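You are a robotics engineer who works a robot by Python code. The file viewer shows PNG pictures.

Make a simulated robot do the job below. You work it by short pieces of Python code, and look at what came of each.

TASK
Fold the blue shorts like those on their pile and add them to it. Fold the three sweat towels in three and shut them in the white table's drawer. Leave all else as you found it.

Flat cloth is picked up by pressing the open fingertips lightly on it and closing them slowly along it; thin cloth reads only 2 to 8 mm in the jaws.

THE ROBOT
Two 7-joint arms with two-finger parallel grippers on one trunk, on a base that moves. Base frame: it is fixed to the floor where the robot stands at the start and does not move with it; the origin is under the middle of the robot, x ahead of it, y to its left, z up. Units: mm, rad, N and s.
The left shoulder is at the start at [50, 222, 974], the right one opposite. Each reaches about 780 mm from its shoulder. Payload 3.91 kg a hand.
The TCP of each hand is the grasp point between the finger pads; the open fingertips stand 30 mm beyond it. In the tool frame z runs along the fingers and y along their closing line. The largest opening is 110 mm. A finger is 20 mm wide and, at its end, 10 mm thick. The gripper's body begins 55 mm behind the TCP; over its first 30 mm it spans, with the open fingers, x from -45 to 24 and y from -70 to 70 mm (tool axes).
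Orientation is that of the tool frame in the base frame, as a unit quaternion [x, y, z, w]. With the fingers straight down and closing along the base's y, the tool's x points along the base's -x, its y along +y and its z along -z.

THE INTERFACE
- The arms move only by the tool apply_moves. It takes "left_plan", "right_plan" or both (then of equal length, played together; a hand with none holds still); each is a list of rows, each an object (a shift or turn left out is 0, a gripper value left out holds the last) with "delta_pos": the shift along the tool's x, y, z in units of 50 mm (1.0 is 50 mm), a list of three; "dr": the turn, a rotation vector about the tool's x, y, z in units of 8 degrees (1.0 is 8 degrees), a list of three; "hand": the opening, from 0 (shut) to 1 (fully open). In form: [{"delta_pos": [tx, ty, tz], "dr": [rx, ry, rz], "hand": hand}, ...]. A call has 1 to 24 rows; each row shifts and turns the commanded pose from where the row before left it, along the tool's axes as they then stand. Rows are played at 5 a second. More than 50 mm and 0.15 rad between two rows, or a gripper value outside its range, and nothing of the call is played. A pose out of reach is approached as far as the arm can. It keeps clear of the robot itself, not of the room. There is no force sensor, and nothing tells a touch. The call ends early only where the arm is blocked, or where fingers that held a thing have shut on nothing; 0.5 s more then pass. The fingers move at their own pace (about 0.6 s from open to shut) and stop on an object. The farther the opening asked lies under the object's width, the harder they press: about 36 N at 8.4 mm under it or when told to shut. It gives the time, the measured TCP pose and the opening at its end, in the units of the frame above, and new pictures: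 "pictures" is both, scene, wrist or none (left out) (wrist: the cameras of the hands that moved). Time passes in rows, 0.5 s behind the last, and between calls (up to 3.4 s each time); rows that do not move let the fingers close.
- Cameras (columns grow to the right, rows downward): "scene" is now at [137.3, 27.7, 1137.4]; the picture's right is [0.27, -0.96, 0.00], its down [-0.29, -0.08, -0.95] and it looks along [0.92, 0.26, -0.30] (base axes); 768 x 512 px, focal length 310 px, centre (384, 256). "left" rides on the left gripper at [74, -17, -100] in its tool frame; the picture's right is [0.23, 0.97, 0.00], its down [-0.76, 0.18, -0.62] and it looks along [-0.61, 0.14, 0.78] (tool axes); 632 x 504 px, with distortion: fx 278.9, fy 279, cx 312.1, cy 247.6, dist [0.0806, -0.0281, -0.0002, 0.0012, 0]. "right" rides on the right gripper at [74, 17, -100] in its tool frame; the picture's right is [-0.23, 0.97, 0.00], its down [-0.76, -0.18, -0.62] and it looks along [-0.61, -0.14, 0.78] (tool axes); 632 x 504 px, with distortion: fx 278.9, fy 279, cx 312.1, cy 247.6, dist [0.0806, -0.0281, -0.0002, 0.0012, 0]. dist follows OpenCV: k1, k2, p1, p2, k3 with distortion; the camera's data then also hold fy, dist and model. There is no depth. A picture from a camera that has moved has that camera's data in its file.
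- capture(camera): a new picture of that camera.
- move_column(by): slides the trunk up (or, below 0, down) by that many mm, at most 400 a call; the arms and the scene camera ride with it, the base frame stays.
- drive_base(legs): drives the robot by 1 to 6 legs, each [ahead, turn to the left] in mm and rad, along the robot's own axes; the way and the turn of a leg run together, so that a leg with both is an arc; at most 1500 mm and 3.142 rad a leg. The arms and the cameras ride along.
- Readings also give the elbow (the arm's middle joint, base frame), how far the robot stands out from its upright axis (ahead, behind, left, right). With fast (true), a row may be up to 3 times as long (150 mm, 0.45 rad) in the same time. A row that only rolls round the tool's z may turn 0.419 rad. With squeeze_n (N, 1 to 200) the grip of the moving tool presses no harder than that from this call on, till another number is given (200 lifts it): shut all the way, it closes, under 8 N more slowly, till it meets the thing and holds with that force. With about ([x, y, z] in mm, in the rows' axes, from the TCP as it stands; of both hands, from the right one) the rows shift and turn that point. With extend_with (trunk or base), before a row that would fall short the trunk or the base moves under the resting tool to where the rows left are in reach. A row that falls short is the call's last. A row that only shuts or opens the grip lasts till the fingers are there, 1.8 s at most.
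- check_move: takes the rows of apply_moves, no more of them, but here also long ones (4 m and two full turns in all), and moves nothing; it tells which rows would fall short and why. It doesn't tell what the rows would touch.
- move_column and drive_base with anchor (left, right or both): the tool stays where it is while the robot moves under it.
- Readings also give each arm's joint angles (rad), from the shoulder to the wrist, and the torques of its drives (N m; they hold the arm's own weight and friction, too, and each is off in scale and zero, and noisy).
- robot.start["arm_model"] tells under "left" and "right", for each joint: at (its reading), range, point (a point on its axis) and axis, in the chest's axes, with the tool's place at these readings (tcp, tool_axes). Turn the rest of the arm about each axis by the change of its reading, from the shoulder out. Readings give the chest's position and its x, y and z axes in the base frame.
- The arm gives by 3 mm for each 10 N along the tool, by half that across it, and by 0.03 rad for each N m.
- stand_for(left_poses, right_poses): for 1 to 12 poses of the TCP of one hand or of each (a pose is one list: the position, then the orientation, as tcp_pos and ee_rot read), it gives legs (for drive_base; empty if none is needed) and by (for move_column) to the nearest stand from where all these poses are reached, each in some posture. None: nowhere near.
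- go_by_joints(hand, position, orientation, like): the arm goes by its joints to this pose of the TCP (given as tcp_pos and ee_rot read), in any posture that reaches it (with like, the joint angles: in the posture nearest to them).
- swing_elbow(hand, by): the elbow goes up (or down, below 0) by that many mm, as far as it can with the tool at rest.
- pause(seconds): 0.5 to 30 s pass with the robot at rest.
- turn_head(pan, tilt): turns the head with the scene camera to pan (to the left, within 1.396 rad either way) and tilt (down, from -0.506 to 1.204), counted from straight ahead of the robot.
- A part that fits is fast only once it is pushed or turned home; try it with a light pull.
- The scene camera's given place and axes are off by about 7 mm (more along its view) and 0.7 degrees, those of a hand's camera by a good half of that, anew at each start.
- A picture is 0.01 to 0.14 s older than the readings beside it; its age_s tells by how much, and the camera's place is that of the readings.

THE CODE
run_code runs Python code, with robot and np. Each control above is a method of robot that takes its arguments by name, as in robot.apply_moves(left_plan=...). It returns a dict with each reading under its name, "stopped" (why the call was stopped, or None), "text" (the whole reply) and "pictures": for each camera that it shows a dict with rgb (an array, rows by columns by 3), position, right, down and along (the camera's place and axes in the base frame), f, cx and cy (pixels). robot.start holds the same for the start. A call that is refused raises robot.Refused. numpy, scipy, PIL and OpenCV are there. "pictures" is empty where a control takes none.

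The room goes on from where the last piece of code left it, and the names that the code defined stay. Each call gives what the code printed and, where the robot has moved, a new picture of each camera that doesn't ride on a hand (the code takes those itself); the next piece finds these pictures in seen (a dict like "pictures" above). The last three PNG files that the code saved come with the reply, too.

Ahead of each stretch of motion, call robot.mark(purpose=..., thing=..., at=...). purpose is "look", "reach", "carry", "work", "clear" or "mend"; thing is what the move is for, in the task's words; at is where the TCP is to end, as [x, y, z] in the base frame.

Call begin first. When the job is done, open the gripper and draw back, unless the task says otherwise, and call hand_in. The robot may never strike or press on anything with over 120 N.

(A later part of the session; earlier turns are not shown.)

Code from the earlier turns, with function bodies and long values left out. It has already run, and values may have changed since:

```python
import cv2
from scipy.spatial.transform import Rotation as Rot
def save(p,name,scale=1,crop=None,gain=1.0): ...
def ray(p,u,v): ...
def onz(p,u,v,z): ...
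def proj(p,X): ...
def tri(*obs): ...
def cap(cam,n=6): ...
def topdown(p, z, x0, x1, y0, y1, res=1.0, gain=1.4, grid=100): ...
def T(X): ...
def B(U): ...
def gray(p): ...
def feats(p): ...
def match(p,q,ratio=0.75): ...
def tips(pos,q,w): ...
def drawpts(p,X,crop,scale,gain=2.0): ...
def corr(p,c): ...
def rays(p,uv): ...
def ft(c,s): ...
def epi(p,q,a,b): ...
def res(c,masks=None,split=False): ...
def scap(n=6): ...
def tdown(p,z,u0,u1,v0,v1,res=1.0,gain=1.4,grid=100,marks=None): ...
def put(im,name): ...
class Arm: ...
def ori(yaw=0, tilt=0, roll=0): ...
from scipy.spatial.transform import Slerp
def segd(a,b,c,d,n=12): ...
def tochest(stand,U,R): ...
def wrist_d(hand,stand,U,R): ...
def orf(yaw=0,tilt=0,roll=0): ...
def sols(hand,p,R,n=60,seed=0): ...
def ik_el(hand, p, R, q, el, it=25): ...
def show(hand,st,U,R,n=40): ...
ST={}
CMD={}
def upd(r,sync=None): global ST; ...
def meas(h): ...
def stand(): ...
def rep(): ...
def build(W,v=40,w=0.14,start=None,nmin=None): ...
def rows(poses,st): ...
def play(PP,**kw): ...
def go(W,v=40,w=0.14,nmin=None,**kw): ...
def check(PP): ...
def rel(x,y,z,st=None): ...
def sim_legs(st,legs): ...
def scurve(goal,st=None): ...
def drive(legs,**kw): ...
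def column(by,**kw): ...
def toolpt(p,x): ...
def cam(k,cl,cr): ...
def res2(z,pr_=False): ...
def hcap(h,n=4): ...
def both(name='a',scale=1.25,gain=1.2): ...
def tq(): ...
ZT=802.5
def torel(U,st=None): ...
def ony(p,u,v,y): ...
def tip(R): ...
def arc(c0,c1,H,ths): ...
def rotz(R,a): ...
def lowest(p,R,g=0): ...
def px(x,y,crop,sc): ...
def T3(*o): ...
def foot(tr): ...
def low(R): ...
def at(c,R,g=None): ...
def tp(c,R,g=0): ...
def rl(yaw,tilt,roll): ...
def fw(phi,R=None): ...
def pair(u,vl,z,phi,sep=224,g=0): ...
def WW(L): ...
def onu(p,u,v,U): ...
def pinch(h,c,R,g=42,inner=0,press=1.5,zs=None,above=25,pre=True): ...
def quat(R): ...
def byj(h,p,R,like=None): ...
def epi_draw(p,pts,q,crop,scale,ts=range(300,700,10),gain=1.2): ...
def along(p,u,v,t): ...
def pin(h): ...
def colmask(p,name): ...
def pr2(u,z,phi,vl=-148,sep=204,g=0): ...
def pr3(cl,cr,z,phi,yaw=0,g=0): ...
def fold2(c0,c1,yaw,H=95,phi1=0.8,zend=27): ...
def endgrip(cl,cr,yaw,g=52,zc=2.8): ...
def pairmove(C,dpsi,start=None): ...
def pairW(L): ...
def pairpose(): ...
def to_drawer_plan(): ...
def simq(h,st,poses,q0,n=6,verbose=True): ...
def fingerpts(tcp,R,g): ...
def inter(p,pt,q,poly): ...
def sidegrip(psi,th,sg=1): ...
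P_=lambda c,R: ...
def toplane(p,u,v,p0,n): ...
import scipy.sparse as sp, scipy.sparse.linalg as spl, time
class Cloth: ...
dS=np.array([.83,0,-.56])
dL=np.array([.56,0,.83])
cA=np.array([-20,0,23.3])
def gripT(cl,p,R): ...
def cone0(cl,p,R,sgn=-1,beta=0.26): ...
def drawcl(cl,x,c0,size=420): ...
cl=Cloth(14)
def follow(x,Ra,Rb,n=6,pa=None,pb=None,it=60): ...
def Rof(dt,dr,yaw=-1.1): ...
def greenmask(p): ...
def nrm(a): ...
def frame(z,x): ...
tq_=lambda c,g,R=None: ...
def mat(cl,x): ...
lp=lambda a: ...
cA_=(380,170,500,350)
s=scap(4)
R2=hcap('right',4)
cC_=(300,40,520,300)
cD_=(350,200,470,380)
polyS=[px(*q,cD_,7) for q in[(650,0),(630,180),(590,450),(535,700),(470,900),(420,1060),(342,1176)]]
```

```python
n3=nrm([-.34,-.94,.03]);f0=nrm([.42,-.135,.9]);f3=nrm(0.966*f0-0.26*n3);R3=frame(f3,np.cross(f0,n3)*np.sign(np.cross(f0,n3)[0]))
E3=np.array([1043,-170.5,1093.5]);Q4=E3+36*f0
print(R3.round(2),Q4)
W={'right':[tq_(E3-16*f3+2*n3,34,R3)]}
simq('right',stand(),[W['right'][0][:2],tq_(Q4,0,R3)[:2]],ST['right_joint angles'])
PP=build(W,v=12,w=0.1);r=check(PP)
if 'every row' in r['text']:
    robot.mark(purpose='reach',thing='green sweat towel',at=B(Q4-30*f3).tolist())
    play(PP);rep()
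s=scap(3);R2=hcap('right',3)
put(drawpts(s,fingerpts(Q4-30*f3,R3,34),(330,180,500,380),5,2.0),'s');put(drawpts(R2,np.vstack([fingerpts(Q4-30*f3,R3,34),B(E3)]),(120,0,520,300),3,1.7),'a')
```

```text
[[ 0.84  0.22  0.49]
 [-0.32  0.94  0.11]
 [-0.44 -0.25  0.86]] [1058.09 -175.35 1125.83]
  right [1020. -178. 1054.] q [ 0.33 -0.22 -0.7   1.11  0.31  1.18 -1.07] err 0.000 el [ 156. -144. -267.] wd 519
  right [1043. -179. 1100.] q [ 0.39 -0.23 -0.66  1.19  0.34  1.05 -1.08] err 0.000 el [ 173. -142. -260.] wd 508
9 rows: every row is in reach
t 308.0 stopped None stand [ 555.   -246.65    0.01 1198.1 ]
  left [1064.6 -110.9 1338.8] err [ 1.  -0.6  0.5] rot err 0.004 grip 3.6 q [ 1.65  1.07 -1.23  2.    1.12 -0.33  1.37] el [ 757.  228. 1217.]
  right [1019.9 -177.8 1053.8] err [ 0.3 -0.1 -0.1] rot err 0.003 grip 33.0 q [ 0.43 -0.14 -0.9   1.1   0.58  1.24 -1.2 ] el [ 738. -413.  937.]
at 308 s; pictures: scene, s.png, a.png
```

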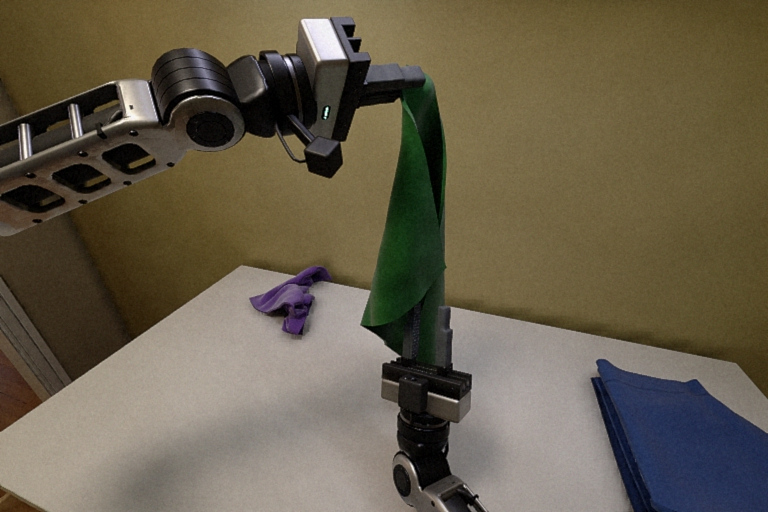

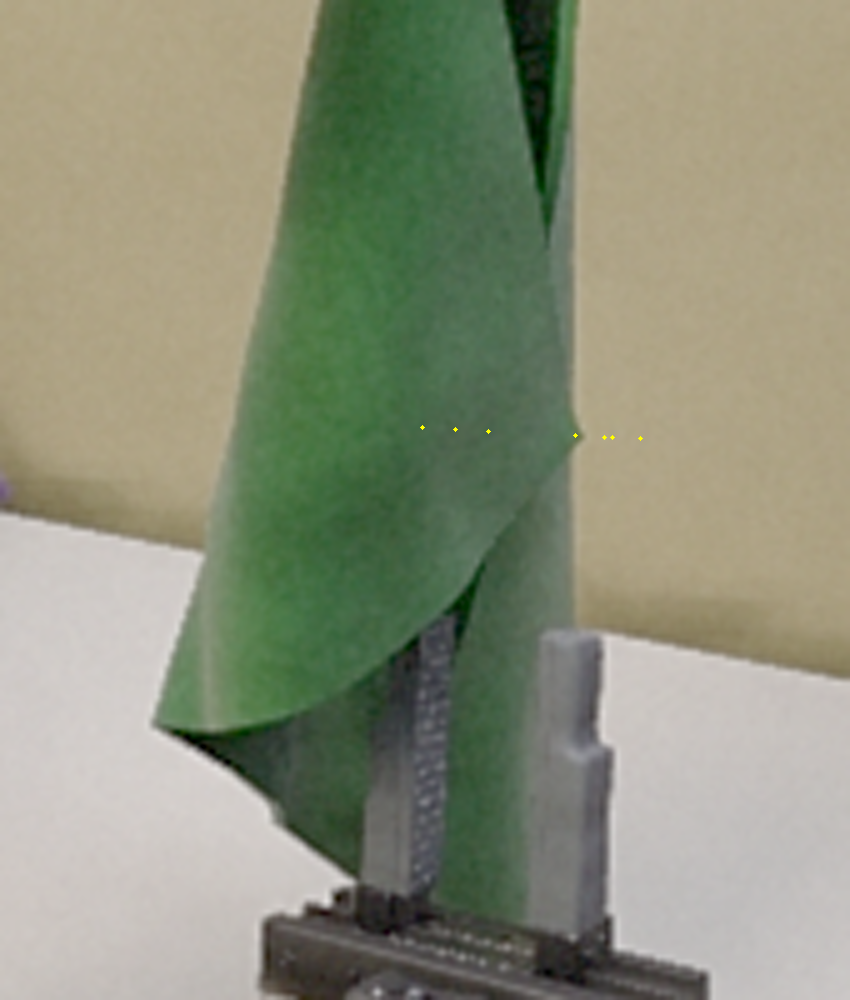

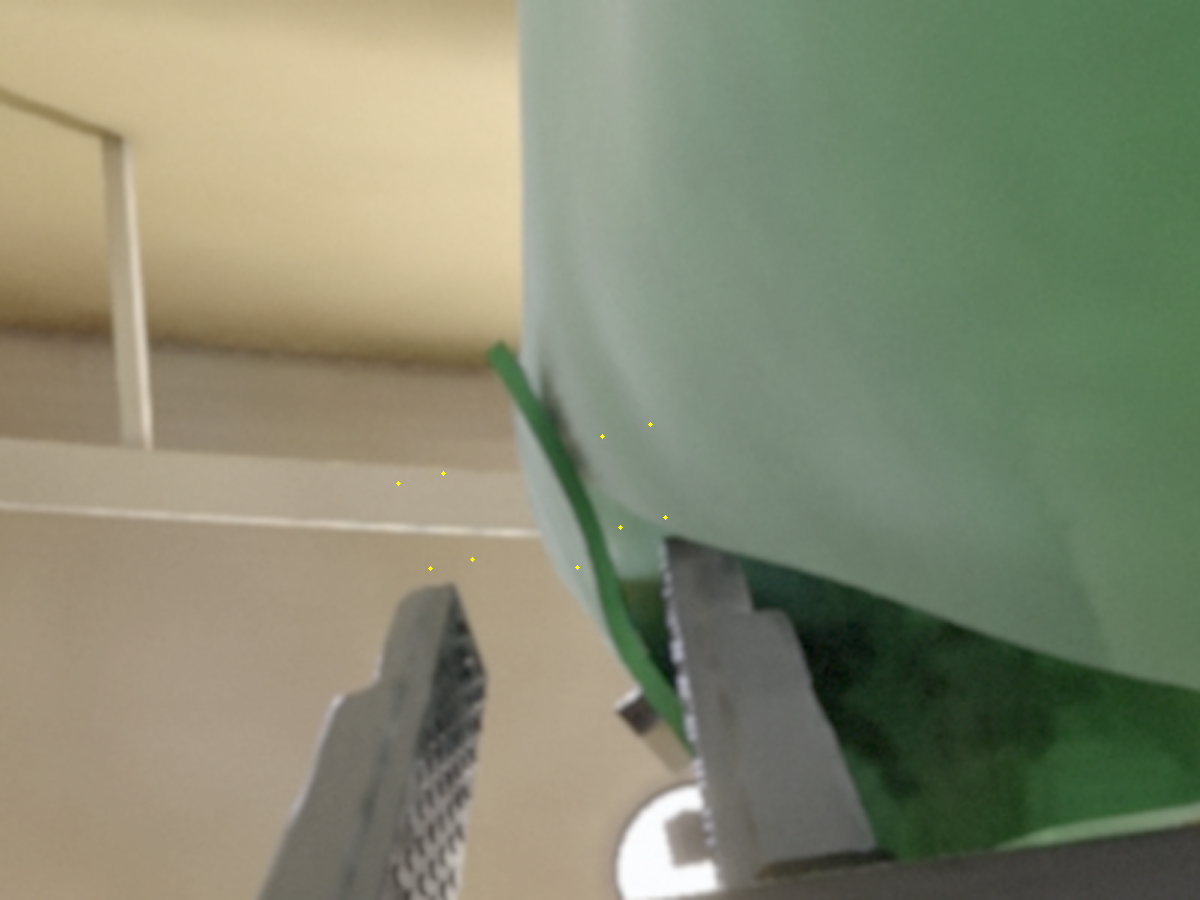

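```python
Q5=Q4-7*R3[:,0]+1.5*R3[:,1]
go({'right':[tq_(Q5-30*f3+2*R3[:,1],33,R3),tq_(Q5,30,R3),tq_(Q5+f3,12,R3),tq_(Q5+f3+[-1,-1,0],0,R3),tq_(Q5+f3+[-2,-2,0],0,R3)]},v=[10,10,8,8,8],nmin=[1,2,2,1,2]);rep()
s=scap(2);R2=hcap('right',2)
save(s,'s',5,crop=(330,180,500,380),gain=1.9);save(R2,'a',2,gain=1.6)
```

```text
t 310.8 stopped None stand [ 554.99 -246.55    0.01 1198.1 ]
  left [1064.6 -110.8 1338.9] err [ 1.  -0.5  0.6] rot err 0.004 grip 3.6 q [ 1.65  1.07 -1.23  2.    1.12 -0.33  1.37] el [ 757.  228. 1217.]
  right [1036.3 -176.2 1104.1] err [0.1 0.8 0.6] rot err 0.004 grip 3.6 q [ 0.47 -0.14 -0.85  1.21  0.59  1.1  -1.24] el [ 749. -412.  943.]
at 311 s; pictures: scene, s.png, a.png
```

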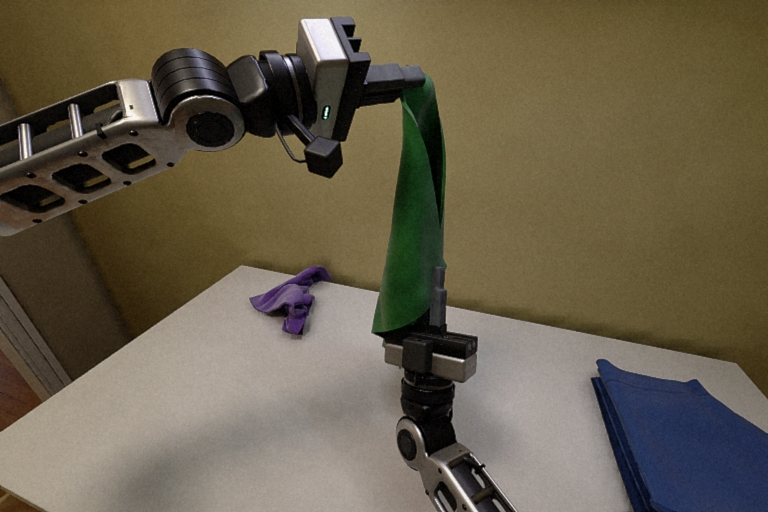

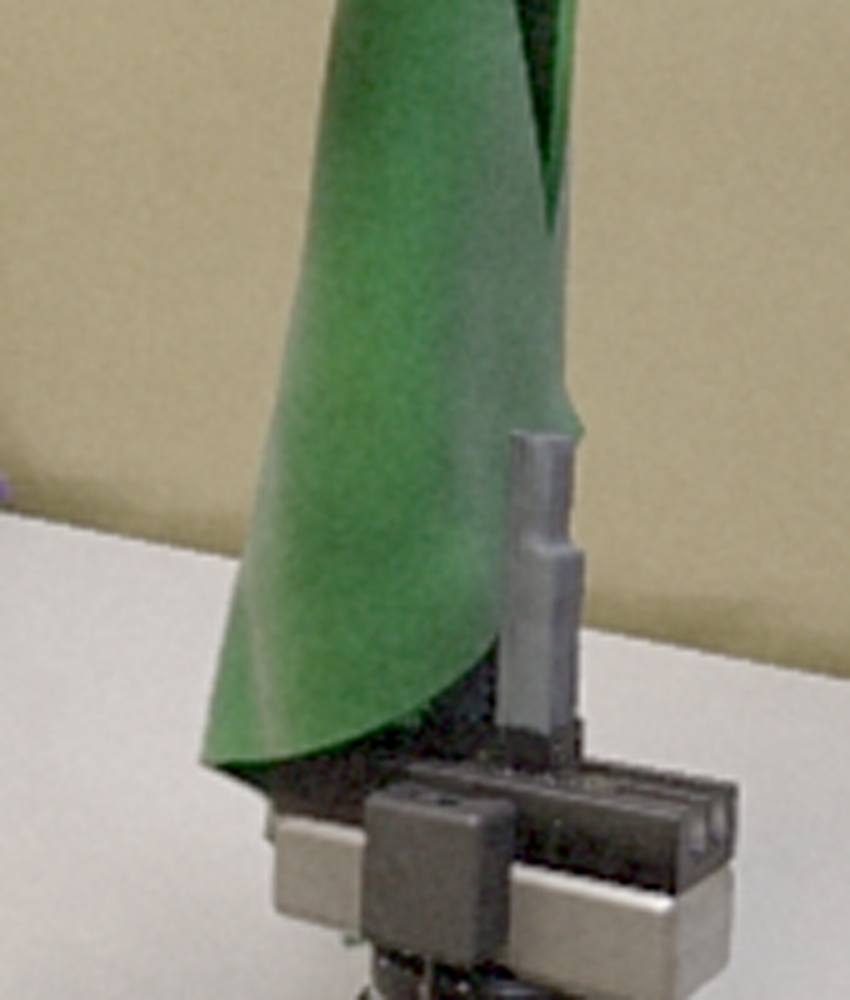

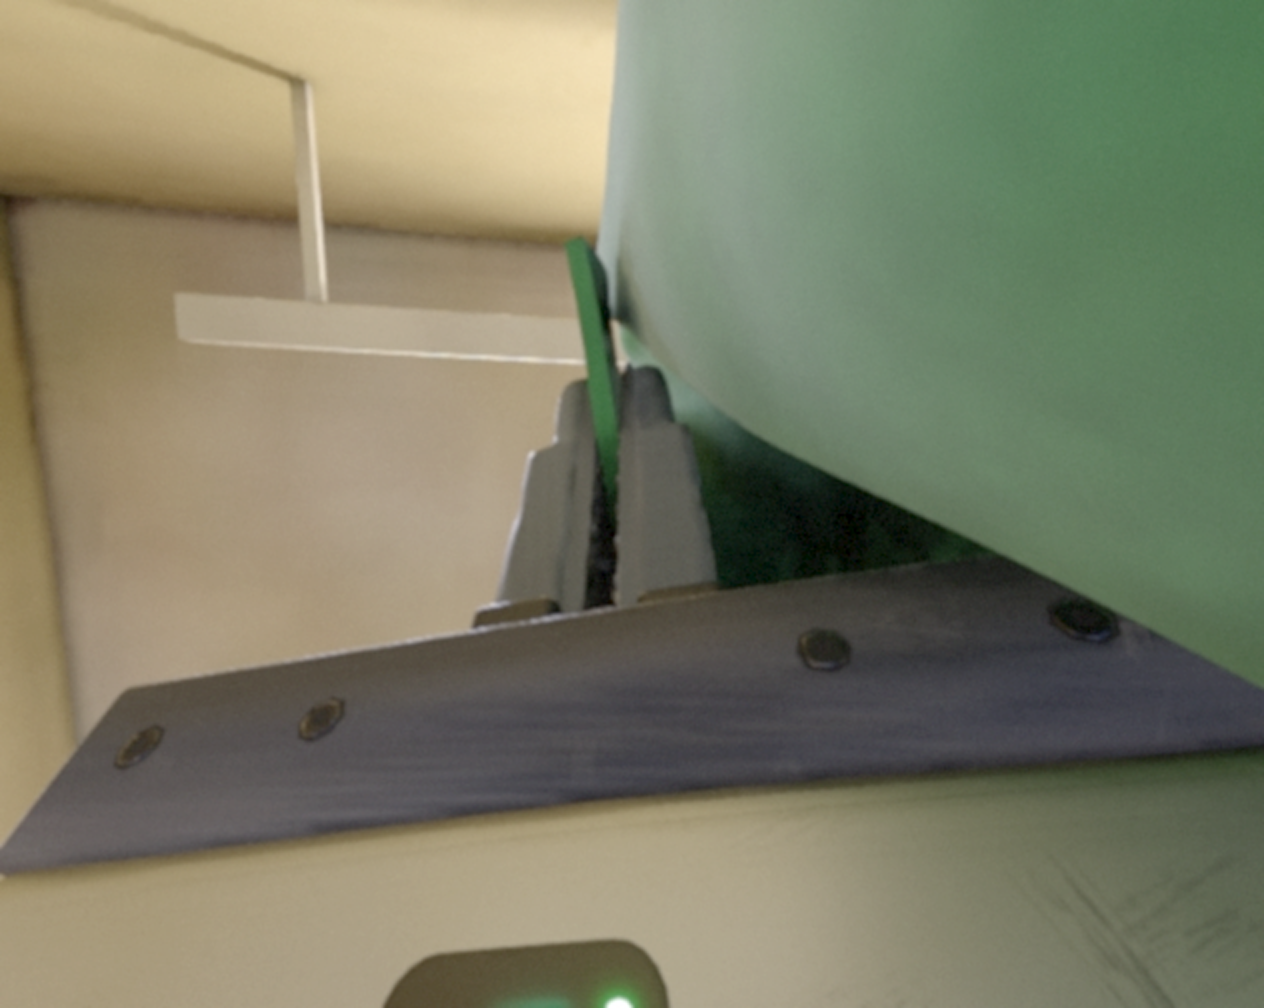

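```python
def solvef(s,x,ix,tg,mu=0.6,it=40,tol=0.1):
    x0=x.copy();x=x.copy();m=len(s.l);eps=0.3
    for n in range(it):
        if n%8==0: Nf=mu*300*np.maximum(ZT-x[:,2],0)
        def EN(y): return s.en(y,ix,tg)+(Nf*np.sqrt(((y-x0)[:,:2]**2).sum(1)+eps**2)).sum()
        e=s.D@x;L=np.linalg.norm(e,axis=1);t=e/L[:,None];F=s.k*(L-s.l)
        g=s.D.T@(t*F[:,None])+s.Q@x;g[:,2]+=s.w+300*np.minimum(x[:,2]-ZT,0);g[ix]+=3e5*(x[ix]-tg)
        dl=(x-x0)[:,:2];kf=Nf/np.sqrt((dl**2).sum(1)+eps**2);g[:,:2]+=kf[:,None]*dl
        tt=t[:,:,None]*t[:,None,:];Hb=s.k[:,None,None]*tt+(np.maximum(F,0)/L)[:,None,None]*(np.eye(3)-tt)
        dg=np.full(x.shape,0.05);dg[ix]+=3e5;dg[:,2]+=300*(x[:,2]<ZT);dg[:,:2]+=kf[:,None]
        H=s.D3.T@sp.bsr_matrix((Hb,np.arange(m),np.arange(m+1)))@s.D3+s.Q3+sp.diags(dg.ravel())
        dx=-spl.spsolve(H.tocsc(),g.ravel()).reshape(-1,3);a=min(1.3,15/np.abs(dx).max());E0=EN(x)
        while EN(x+a*dx)>E0 and a>1e-3:a*=.5
        x+=a*dx
        if np.abs(dx).max()<tol:break
    return x
GR={'left':dict(c=cA,dS=dS,dL=dL,nodes=[(0,0),(1,0),(0,1),(1,1)],s0=0),
    'right':dict(c=np.array([41,0,32.]),dS=np.array([-.76,0,.65]),dL=np.array([-.65,0,-.76]),nodes=[(12,1),(12,2),(13,3),(11,1)],s0=278)}
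def grips(cl,poses):
    IX=[];TG=[]
    for h,(p,R) in poses.items():
        G=GR[h];ix=np.array([cl.I(*n) for n in G['nodes']]);IX+=list(ix)
        TG+=list(p+(G['c']+np.abs(cl.uv[ix,:1]-G['s0'])*G['dS']+cl.uv[ix,1:]*G['dL'])@R.T)
    return np.array(IX),np.array(TG)
def taut(cl,poses):
    ix,tg=grips(cl,poses);a=len(GR['left']['nodes'])
    return (np.linalg.norm(tg[:a,None]-tg[None,a:],axis=2)-np.linalg.norm(cl.uv[ix[:a],None]-cl.uv[None,ix[a:]],axis=2)).max()
def view(cl,x,txt=''):
    G=x.reshape(cl.ns,cl.nl,3);im=np.full((420,660,3),255,np.uint8)
    fs=[lambda P:np.int32(np.c_[130-(P[:,1]+247)*.7,400-(P[:,0]-760)*.7]),lambda P:np.int32(np.c_[270+(P[:,0]-760)*.7,410-(P[:,2]-ZT)*.7])]
    for f in fs:
        for i in range(cl.ns):cv2.polylines(im,[f(G[i])],False,(190,190,190),1)
        for j in range(0,cl.nl,3):cv2.polylines(im,[f(G[:,j])],False,(190,190,190),1)
        for P,col in((G[:,0],(255,0,0)),(G[-1],(0,150,0)),(G[0],(0,0,255)),(G[:,-1],(200,0,200))):cv2.polylines(im,[f(P)],False,col,2)
    cv2.putText(im,txt,(5,15),0,0.5,(0,0,0),1);return im
def Lp(c,phi,gam=1.2,toe=0.1):
    R=Rot.from_euler('y',-phi).as_matrix()@Rot.from_euler('x',toe).as_matrix()@ori(gam,0);return (np.array(c,float)-20*R[:,2],R,0)
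def Rp(c,psi,dip):
    R0=frame([.76,.65,0],[.65,-.76,0]);R=Rot.from_euler('y',-(psi+np.pi/2)).as_matrix()@R0@Rot.from_euler('x',-dip).as_matrix();return (np.array(c,float)-28*R[:,2],R,0)
print(Rp((0,0,0),-1.57,0.85)[1].round(2),Rp((0,0,0),-0.6,0.5)[1].round(2))
vl,vr=-128,-352
SEQ=[(Lp((1150,vl,1310),0.8),Rp((1150,vr,1290),-0.5,0.5)),
     (Lp((1165,vl,ZT+435),0.8),Rp((1160,vr,ZT+415),-0.55,0.5)),
     (Lp((1115,vl,ZT+410),0.7),Rp((1112,vr,ZT+388),-0.6,0.55)),
     (Lp((1005,vl,ZT+290),0.3),Rp((1008,vr,ZT+268),-0.8,0.6)),
     (Lp((895,vl,ZT+175),0.0),Rp((902,vr,ZT+155),-1.05,0.7)),
     (Lp((850,vl,ZT+128),-0.2),Rp((858,vr,ZT+108),-1.2,0.75)),
     (Lp((930,vl,ZT+105),-0.4),Rp((915,vr,ZT+90),-1.45,0.8)),
     (Lp((1005,vl,ZT+25),-0.5),Rp((985,vr,ZT+22),-1.57,0.85))]
for h,k in(('left',0),('right',1)): simq(h,stand(),[a[k][:2] for a in SEQ],ST[h+'_joint angles'],n=12)
print([round(taut(cl,{'left':a[:2],'right':b[:2]}),1) for a,b in SEQ],taut(cl,{h:CMD[h][:2] for h in CMD}))
print([lowest(*b[:2]) for a,b in SEQ[-3:]])
```

```text
[[ 0.65 -0.57  0.5 ]
 [-0.76 -0.49  0.43]
 [ 0.   -0.66 -0.75]] [[ 0.37  0.52  0.77]
 [-0.76 -0.31  0.57]
 [ 0.54 -0.8   0.28]]
  left [1136. -130. 1324.] q [ 1.97  0.35 -1.28  1.31  1.11 -1.68  2.08] err 0.001 el [311. 307. 116.] wd 489
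  left [1151. -130. 1251.] q [ 1.84  0.41 -1.34  1.43  1.04 -1.59  2.18] err 0.000 el [320. 323.  79.] wd 468
  left [1102. -130. 1228.] q [ 1.82  0.47 -1.32  1.62  1.13 -1.7   2.27] err 0.000 el [314. 340.  72.] wd 434
  left [ 999. -130. 1112.] q [ 1.63  0.56 -1.32  1.9   1.39 -1.84  2.49] err 0.001 el [312. 363.  21.] wd 374
  left [ 895. -130.  997.] q [ 1.39  0.62 -1.42  2.14  1.46 -1.78  2.69] err 0.001 el [300. 379. -42.] wd 317
  left [ 854. -130.  950.] q [ 1.27  0.62 -1.48  2.12  1.51 -1.74  2.69] err 0.000 el [292. 380. -73.] wd 320
  left [ 938. -130.  926.] q [ 1.27  0.48 -1.48  1.6   1.62 -1.79  2.31] err 0.001 el [311. 343. -80.] wd 438
  left [1015. -130.  845.] q [ 1.2   0.18 -1.55  0.85  1.56 -1.76  1.86] err 0.001 el [ 327.  257. -106.] wd 550
  right [1129. -368. 1280.] q [ 0.89  0.66 -0.59  1.86  0.56 -0.26 -1.72] err 0.000 el [ 249. -395. -139.] wd 382
  right [1139. -368. 1209.] q [ 0.75  0.64 -0.6   1.82  0.51 -0.15 -1.75] err 0.000 el [ 228. -392. -168.] wd 392
  right [1090. -368. 1184.] q [ 0.54  0.64 -0.46  2.05  0.43 -0.35 -1.72] err 0.000 el [ 190. -393. -201.] wd 337
  right [ 984. -367. 1070.] q [-0.03  0.63 -0.32  2.38  0.25 -0.45 -1.67] err 0.001 el [  61. -394. -244.] wd 256
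  right [ 879. -366.  965.] q [-0.48  0.71 -0.38  2.46 -0.15 -0.43 -1.37] err 0.052 el [ -41. -409. -214.] wd 233
  right [ 837. -365.  923.] q [-0.24  1.04 -0.88  2.46 -0.66 -0.67 -0.64] err 0.066 el [  23. -470. -163.] wd 233
  right [ 898. -365.  911.] q [ 0.5   1.09 -1.23  2.43  0.15 -0.87 -0.76] err 0.065 el [ 131. -477. -133.] wd 241
  right [ 971. -364.  846.] q [ 0.68  0.91 -1.3   2.04  0.51 -0.76 -0.97] err 0.001 el [ 178. -446. -150.] wd 342
[np.float64(-0.7), np.float64(-1.0), np.float64(-0.2), np.float64(0.9), np.float64(1.9), np.float64(2.3), np.float64(2.1), np.float64(1.6)] -1.3854229629999395
[(np.float64(898.6), np.float64(875.0), np.float64(939.9)), (np.float64(882.8), np.float64(889.8), np.float64(943.0)), (np.float64(816.4), np.float64(840.6), np.float64(886.7))]
at 311 s; pictures: none, as the robot has not moved
```

```python
def Rz_(c,z,x): R=frame(z,x);return (np.array(c,float)-28*R[:,2],R,0)
vl,vr=-129,-351
SEQ=[(Lp((1140,vl,1310),0.8),Rz_((1140,vr,1292),(.55,.75,.35),(.1,-.5,.85))),
     (Lp((1152,vl,ZT+437),0.8),Rz_((1150,vr,ZT+420),(.6,.78,.2),(.3,-.5,.8))),
     (Lp((1105,vl,ZT+410),0.7),Rz_((1105,vr,ZT+393),(.6,.8,.05),(.4,-.45,.8))),
     (Lp((1000,vl,ZT+290),0.3),Rz_((1003,vr,ZT+273),(.45,.8,-.35),(.7,-.3,.55))),
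     (Lp((900,vl,ZT+180),0.0),Rz_((908,vr,ZT+165),(.3,.72,-.6),(.9,-.25,.25))),
     (Lp((858,vl,ZT+130),-0.2),Rz_((868,vr,ZT+115),(.27,.67,-.68),(.9,-.3,.1))),
     (Lp((930,vl,ZT+100),-0.35),Rz_((920,vr,ZT+88),(.35,.58,-.72),(.8,-.55,0))),
     (Lp((1003,vl,ZT+25),-0.45),Rz_((980,vr,ZT+22),(.45,.5,-.74),(.7,-.7,0)))]
for h,k in(('right',1),): simq(h,stand(),[a[k][:2] for a in SEQ],ST[h+'_joint angles'],n=12)
print([round(float(taut(cl,{'left':a[:2],'right':b[:2]})),1) for a,b in SEQ])
def runseq(cl,x,SEQ,step=14):
    out=[];prev=SEQ[0]
    for cur in SEQ[1:]:
        n=int(np.ceil(np.linalg.norm(cur[0][0]-prev[0][0])/step))
        for t in np.linspace(0,1,n+1)[1:]:
            ps={h:(prev[k][0]*(1-t)+cur[k][0]*t,Slerp([0,1],Rot.from_matrix([prev[k][1],cur[k][1]]))(t).as_matrix()) for k,h in enumerate(('left','right'))}
            x=solvef(cl,x,*grips(cl,ps))
        out.append(x);prev=cur
    return out
t0=time.time()
xh=np.c_[1140+0*cl.uv[:,0],-110-cl.uv[:,0],1318-cl.uv[:,1]]
xh=cl.solve(xh,*grips(cl,{'left':SEQ[0][0][:2],'right':SEQ[0][1][:2]}),it=300)
XO=runseq(cl,xh,SEQ);print(time.time()-t0)
put(np.vstack([np.hstack([view(cl,a,n1),view(cl,b,n2)]) for a,n1,b,n2 in((xh,'hang',XO[2],'3'),(XO[4],'5',XO[6],'end'))]),'t')
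G=XO[-1].reshape(cl.ns,cl.nl,3);print(G[0,0].round(),G[-1,0].round(),G[0,-1].round(),G[-1,-1].round(),G[0,:,0].min(),G[-1,:,0].min())
```

```text
right [1125. -372. 1282.] q [ 1.2   0.88 -1.01  1.7   0.16  0.2  -1.48] err 0.000 el [ 242. -441.  -62.] wd 416
  right [1133. -373. 1217.] q [ 1.25  0.93 -1.2   1.7   0.2   0.2  -1.33] err 0.000 el [ 235. -450.  -53.] wd 417
  right [1088. -373. 1194.] q [ 1.43  1.09 -1.45  1.9   0.2   0.11 -1.19] err 0.001 el [ 205. -477.  -19.] wd 372
  right [ 990. -374. 1085.] q [ 2.16  1.14 -2.42  2.18  0.17  0.11 -0.81] err 0.000 el [ 171. -487.   62.] wd 306
  right [ 899. -371.  985.] q [ 1.99  1.19 -2.47  2.37 -1.84  0.2   1.29] err 0.001 el [ 167. -494.   35.] wd 258
  right [ 860. -370.  937.] q [ 1.63  1.24 -2.26  2.43 -2.29  0.35  1.74] err 0.001 el [ 163. -498.   -6.] wd 243
  right [ 910. -367.  911.] q [ 1.43  1.11 -2.04  2.29 -2.44  0.47  2.17] err 0.001 el [ 195. -481.  -30.] wd 280
  right [ 967. -365.  845.] q [ 1.17  0.94 -1.89  2.01 -2.67  0.5   2.43] err 0.001 el [ 224. -451.  -79.] wd 348
[-3.9, -3.7, -3.4, -2.6, -1.3, -0.9, -1.1, -0.7]
10.937942743301392
[1009. -110.  823.] [1010. -378.  819.] [1121. -176.  802.] [1074. -450.  802.] 869.9081823034302 882.7757510283784
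at 311 s; pictures: t.png
```

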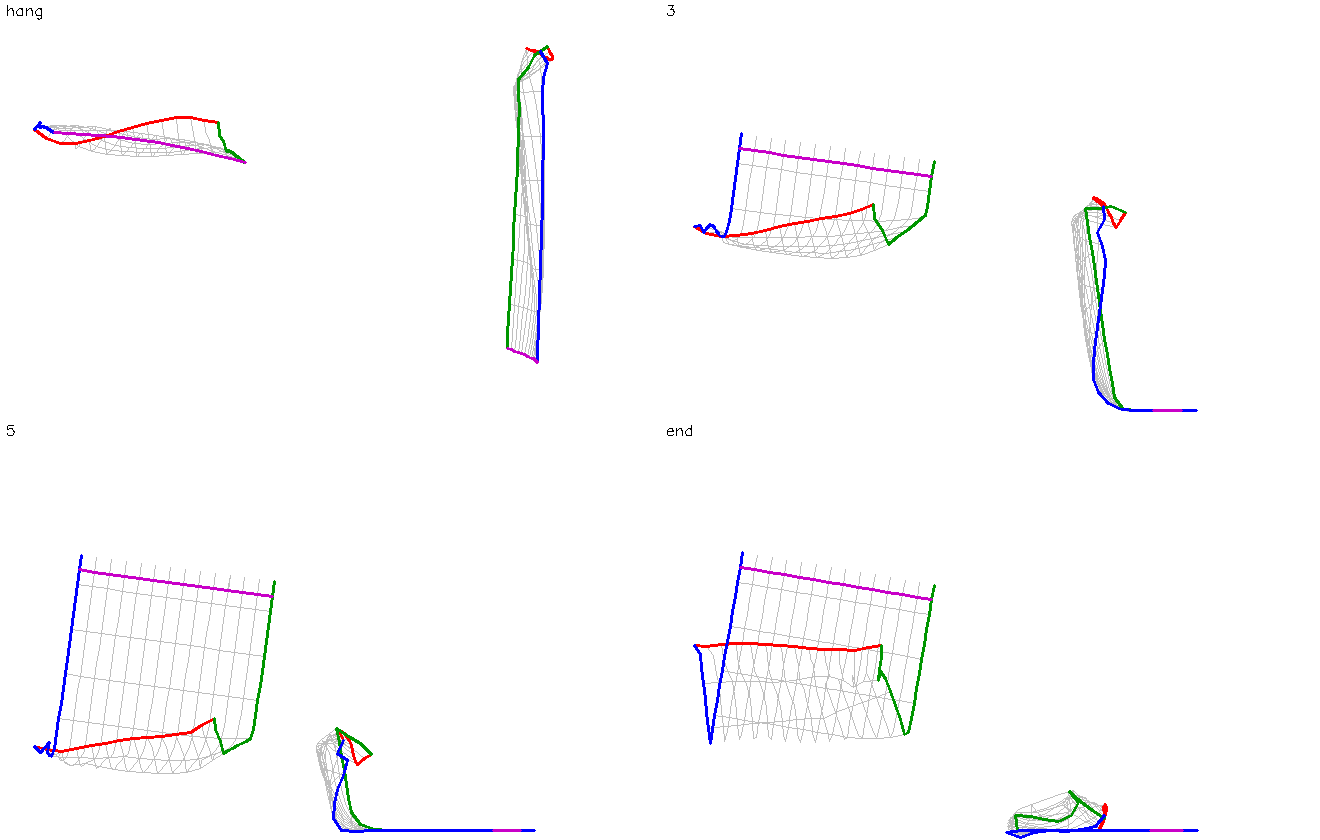

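```python
HL=Lp((1165,-129,1310),0.75);HR=Rz_((1165,-350,1293),(.35,.68,.64),(-.1,-.68,.72))
sl=lambda Ra,Rb,t:Slerp([0,1],Rot.from_matrix([Ra,Rb]))(t).as_matrix()
def PL(c,R): return (np.array(c,float)-20*R[:,2],R,0)
def PR(c,R): return (np.array(c,float)-28*R[:,2],R,0)
Rl0,Rr0=CMD['left'][1],CMD['right'][1]
W={'left':[PL((1085,-129,1330),sl(Rl0,HL[1],.2)),PL((1115,-129,1320),sl(Rl0,HL[1],.6)),HL],
   'right':[PR((1040,-225,1150),sl(Rr0,HR[1],.3)),PR((1085,-305,1215),sl(Rr0,HR[1],.7)),HR]}
PP=build(W,v=24,w=0.11)
print([round(float(taut(cl,{'left':a[:2],'right':b[:2]}))) for a,b in zip(PP['left'],PP['right'])])
for h in W: simq(h,stand(),[w[:2] for w in W[h]],ST[h+'_joint angles'],n=10)
r=check(PP)
xh=np.c_[1165+0*cl.uv[:,0],-110-cl.uv[:,0],1318-cl.uv[:,1]];xh=cl.solve(xh,*grips(cl,{'left':HL[:2],'right':HR[:2]}),it=300);G=xh.reshape(cl.ns,cl.nl,3);print(G[0,-1].round(),G[-1,-1].round())
```

```text
[-3, -4, -6, -8, -9, -10, -11, -12, -12, -13, -12, -12, -12, -11, -11, -9, -6]
  left [1068. -118. 1331.] q [ 1.66  0.98 -1.15  2.06  0.91 -0.73  1.73] err 0.001 el [230. 459.  24.] wd 337
  left [1097. -125. 1328.] q [ 1.86  0.68 -1.21  1.82  1.01 -1.33  1.99] err 0.000 el [280. 396.  76.] wd 390
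  left [1151. -131. 1325.] q [ 1.98  0.3  -1.3   1.16  1.14 -1.66  2.01] err 0.000 el [314. 291. 121.] wd 512
  right [1030. -233. 1125.] q [ 0.45  0.09 -0.78  1.45  0.44  0.96 -1.53] err 0.001 el [ 191. -235. -262.] wd 466
  right [1077. -320. 1193.] q [ 0.62  0.4  -0.64  1.57  0.26  0.73 -1.72] err 0.001 el [ 224. -328. -218.] wd 443
  right [1155. -369. 1275.] q [ 0.99  0.54 -0.7   1.33  0.07  0.64 -1.74] err 0.000 el [ 278. -363. -131.] wd 485
17 rows: every row is in reach
[1188. -121.  871.] [1166. -397.  878.]
at 311 s; pictures: scene
```

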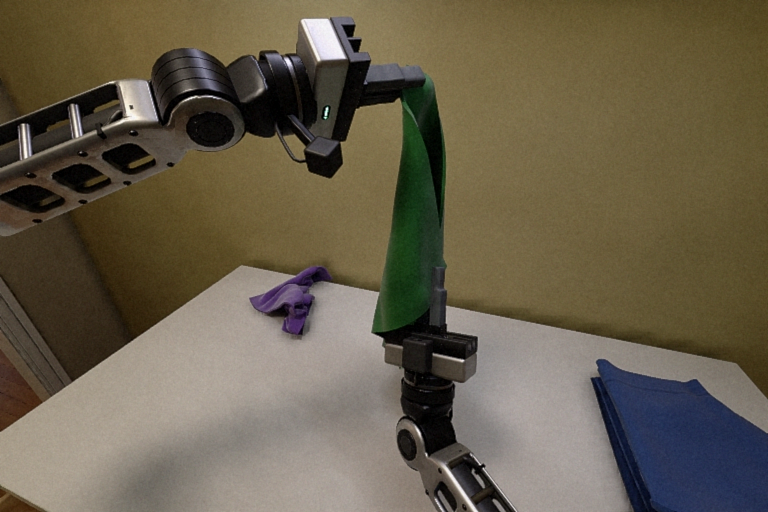

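```python
robot.mark(purpose='work',thing='green sweat towel',at=B(HR[0]).tolist())
play(PP);rep()
```

```text
t 315.3 stopped None stand [ 554.99 -246.55    0.01 1197.3 ]
  left [1152.5 -131.2 1324.7] err [ 1.1 -0.2  0.1] rot err 0.006 grip 3.6 q [ 1.99  0.29 -1.3   1.14  1.14 -1.66  2.  ] el [ 864.   43. 1320.]
  right [1154.7 -368.7 1275.3] err [-0.4  0.4  0.3] rot err 0.008 grip 3.6 q [ 0.98  0.52 -0.68  1.33  0.05  0.64 -1.73] el [ 835. -606. 1064.]
at 315 s; pictures: scene
```

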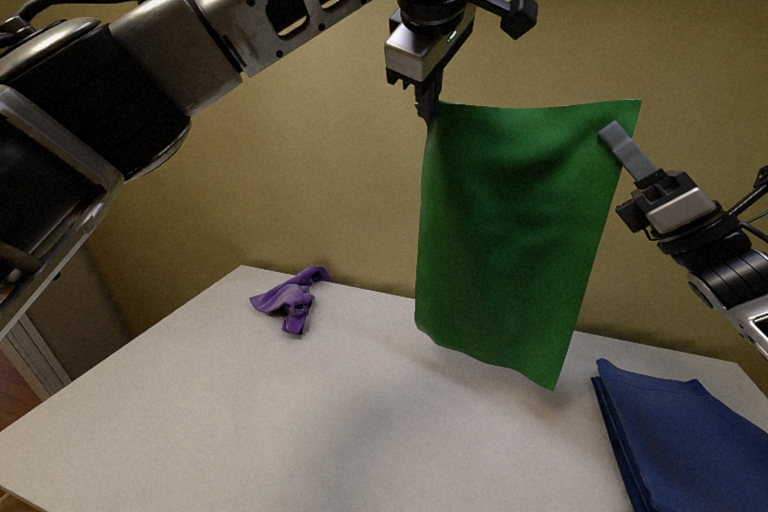

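```python
s=scap(3);save(s,'s',3,crop=(330,40,700,420),gain=1.7);a,b=both('a')
```

```text
at 319 s; pictures: s.png, a.png
```

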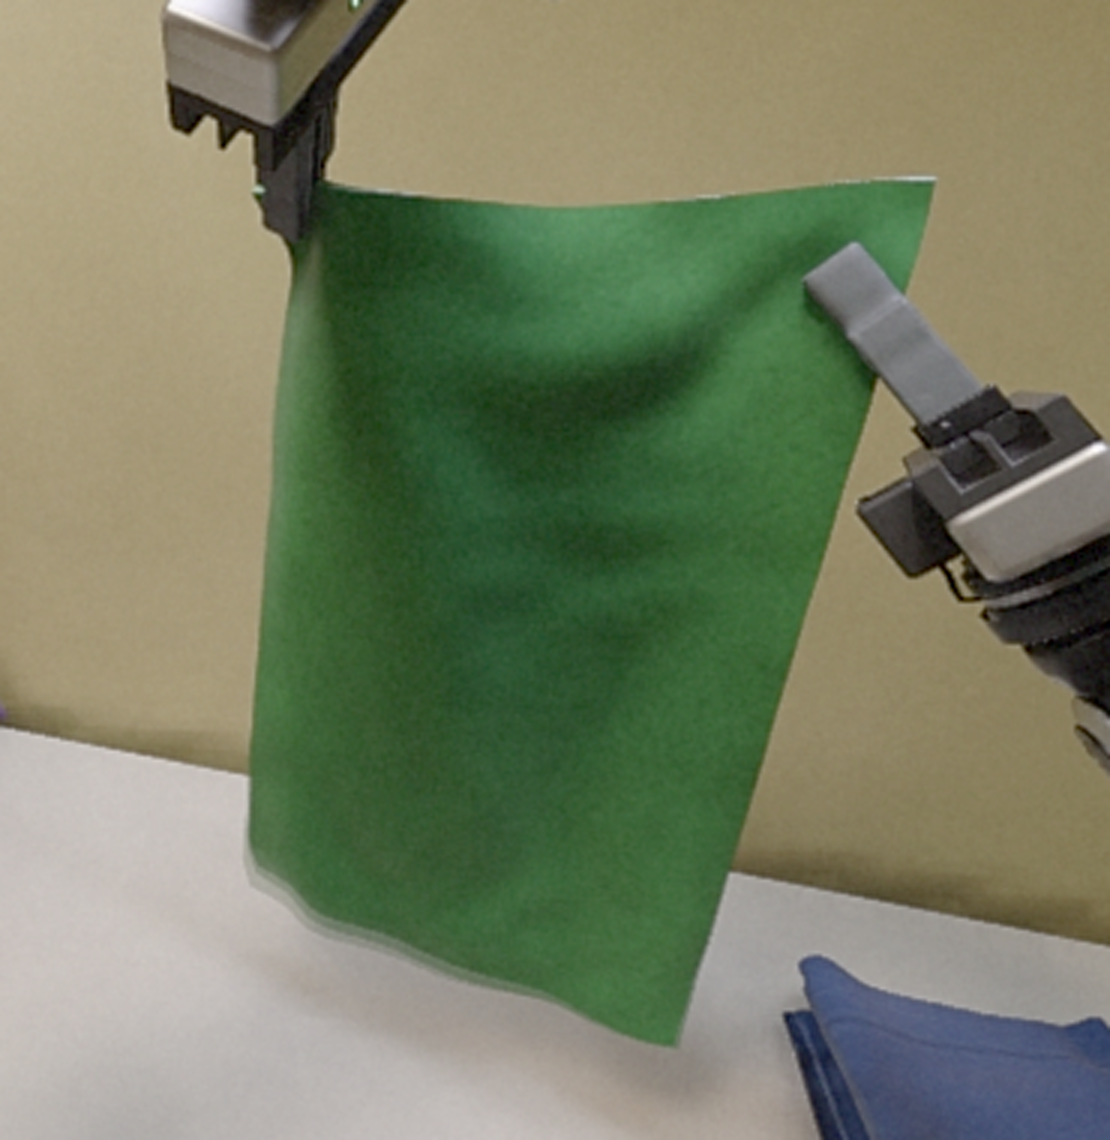

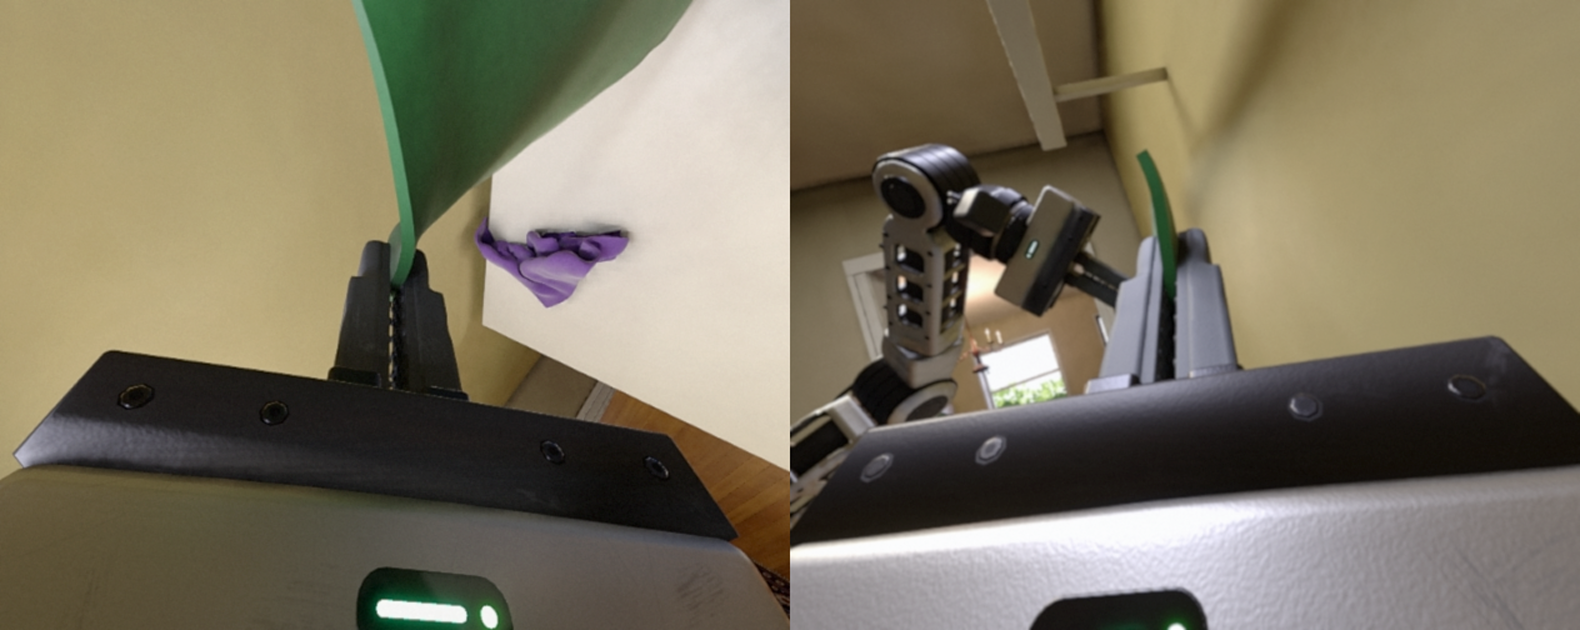

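```python
cE=(330,40,700,420)
for q in[(250,875),(678,1046),(936,178),(255,188)]: print(q,[onu(s,*px(*q,cE,3),U).round() for U in(1150,1165,1185)])
vl,vr=-129,-352
SEQ=[(HL,HR),
     (Lp((1156,vl,ZT+452),0.75),Rz_((1158,vr,ZT+433),(.35,.68,.64),(-.1,-.68,.72))),
     (Lp((1128,vl,ZT+422),0.7),Rz_((1130,vr,ZT+403),(.4,.7,.58),(0,-.65,.75))),
     (Lp((1015,vl,ZT+305),0.35),Rz_((1012,vr,ZT+283),(.5,.83,.1),(.3,-.35,.85))),
     (Lp((910,vl,ZT+192),0.0),Rz_((910,vr,ZT+168),(.36,.8,-.45),(.8,-.2,.5))),
     (Lp((858,vl,ZT+135),-0.2),Rz_((866,vr,ZT+112),(.28,.72,-.62),(.88,-.3,.2))),
     (Lp((930,vl,ZT+100),-0.35),Rz_((918,vr,ZT+86),(.38,.58,-.7),(.8,-.55,0))),
     (Lp((1003,vl,ZT+25),-0.45),Rz_((980,vr,ZT+22),(.47,.5,-.72),(.7,-.7,0)))]
print([round(float(taut(cl,{'left':a[:2],'right':b[:2]})),1) for a,b in SEQ])
XO=runseq(cl,xh,SEQ,step=11)
put(np.vstack([np.hstack([view(cl,a,n1),view(cl,b,n2)]) for a,n1,b,n2 in((XO[1],'2',XO[2],'3'),(XO[4],'5',XO[6],'end'))]),'t')
G=XO[-1].reshape(cl.ns,cl.nl,3);print(G[0,0].round(),G[-1,0].round(),G[0,-1].round(),G[-1,-1].round(),G[0,:,0].min(),G[-1,:,0].min())
PP=build(WW(SEQ[1:6]),v=[14,16,24,24,20],w=0.11);r=check(PP)
```

```text
(250, 875) [array([1150., -136.,  920.]), array([1165., -133.,  906.]), array([1185., -129.,  887.])]
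(678, 1046) [array([1150., -401.,  862.]), array([1165., -407.,  846.]), array([1185., -416.,  825.])]
(936, 178) [array([1150., -370., 1325.]), array([1165., -375., 1325.]), array([1185., -382., 1325.])]
(255, 188) [array([1150., -114., 1316.]), array([1165., -111., 1315.]), array([1185., -107., 1314.])]
[-5.8, -3.5, -3.5, 1.2, 0.3, 0.9, 0.2, 0.2]
[1009. -110.  823.] [1011. -379.  820.] [1153. -138.  802.] [1145. -416.  802.] 872.252603898606 888.2704829441445
25 rows: every row is in reach
at 320 s; pictures: scene, t.png
```

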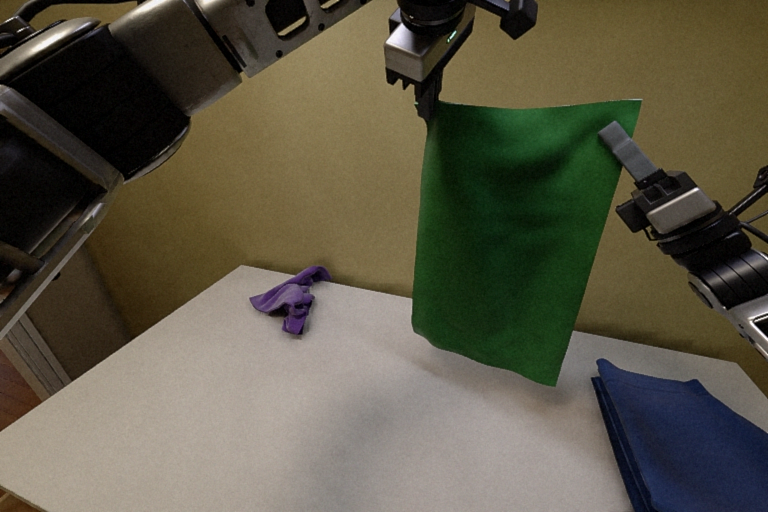

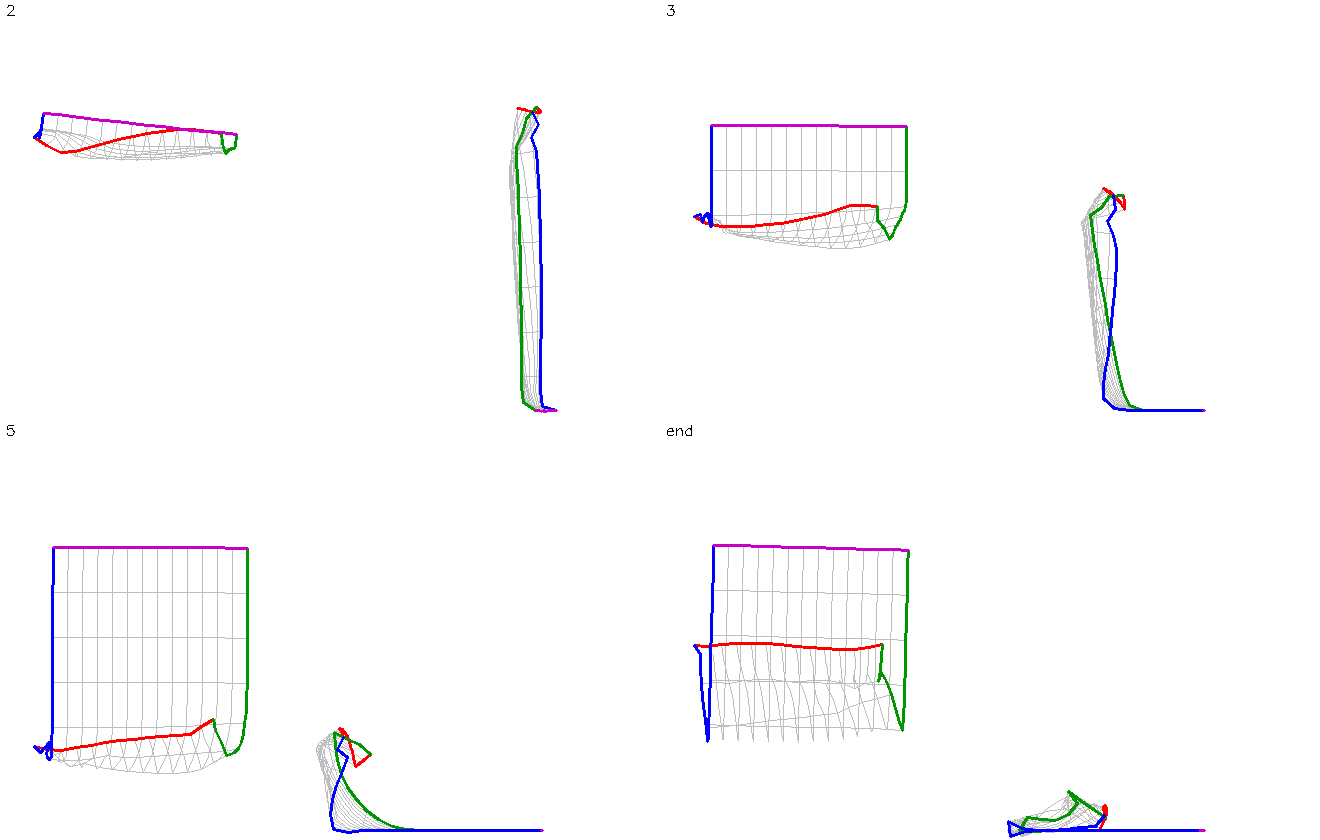

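```python
def shf(a,d): return (a[0]+np.array(d,float),a[1],a[2])
S_=[(shf(SEQ[1][0],(-18,0,0)),shf(SEQ[1][1],(8,1,0))),(shf(SEQ[2][0],(-18,0,0)),shf(SEQ[2][1],(8,1,0))),(shf(SEQ[3][0],(-8,-6,0)),shf(SEQ[3][1],(4,-4,-2))),(shf(SEQ[4][0],(-3,-14,0)),shf(SEQ[4][1],(0,-12,-4))),(shf(SEQ[5][0],(0,-18,0)),shf(SEQ[5][1],(2,-16,-5)))]
PP=build(WW(S_),v=[14,16,24,24,20],w=0.11);r=check(PP)
if 'every row' in r['text']:
    robot.mark(purpose='work',thing='green sweat towel',at=B(S_[-1][0][0]).tolist())
    upd(robot.turn_head(pan=0,tilt=0.95))
    play(PP);rep()
s=scap(3);put(tdown(s,ZT+3,780,1250,-520,20,0.55,1.5,50),'t');a,b=both('a')
```

```text
25 rows: every row is in reach
t 328.8 stopped None stand [ 554.99 -246.55    0.01 1198.4 ]
  left [ 862.  -149.7  957.6] err [ 0.1 -0.7  0.6] rot err 0.004 grip 3.6 q [ 1.41  0.56 -1.59  2.06  1.59 -1.65  2.69] el [ 859.  117. 1156.]
  right [ 860.3 -387.5  926.4] err [ 0.3  0.9 -0.6] rot err 0.007 grip 3.6 q [-0.07  1.18 -0.47  2.37 -1.85  0.67  0.89] el [ 618. -742. 1075.]
at 329 s; pictures: scene, t.png, a.png
```

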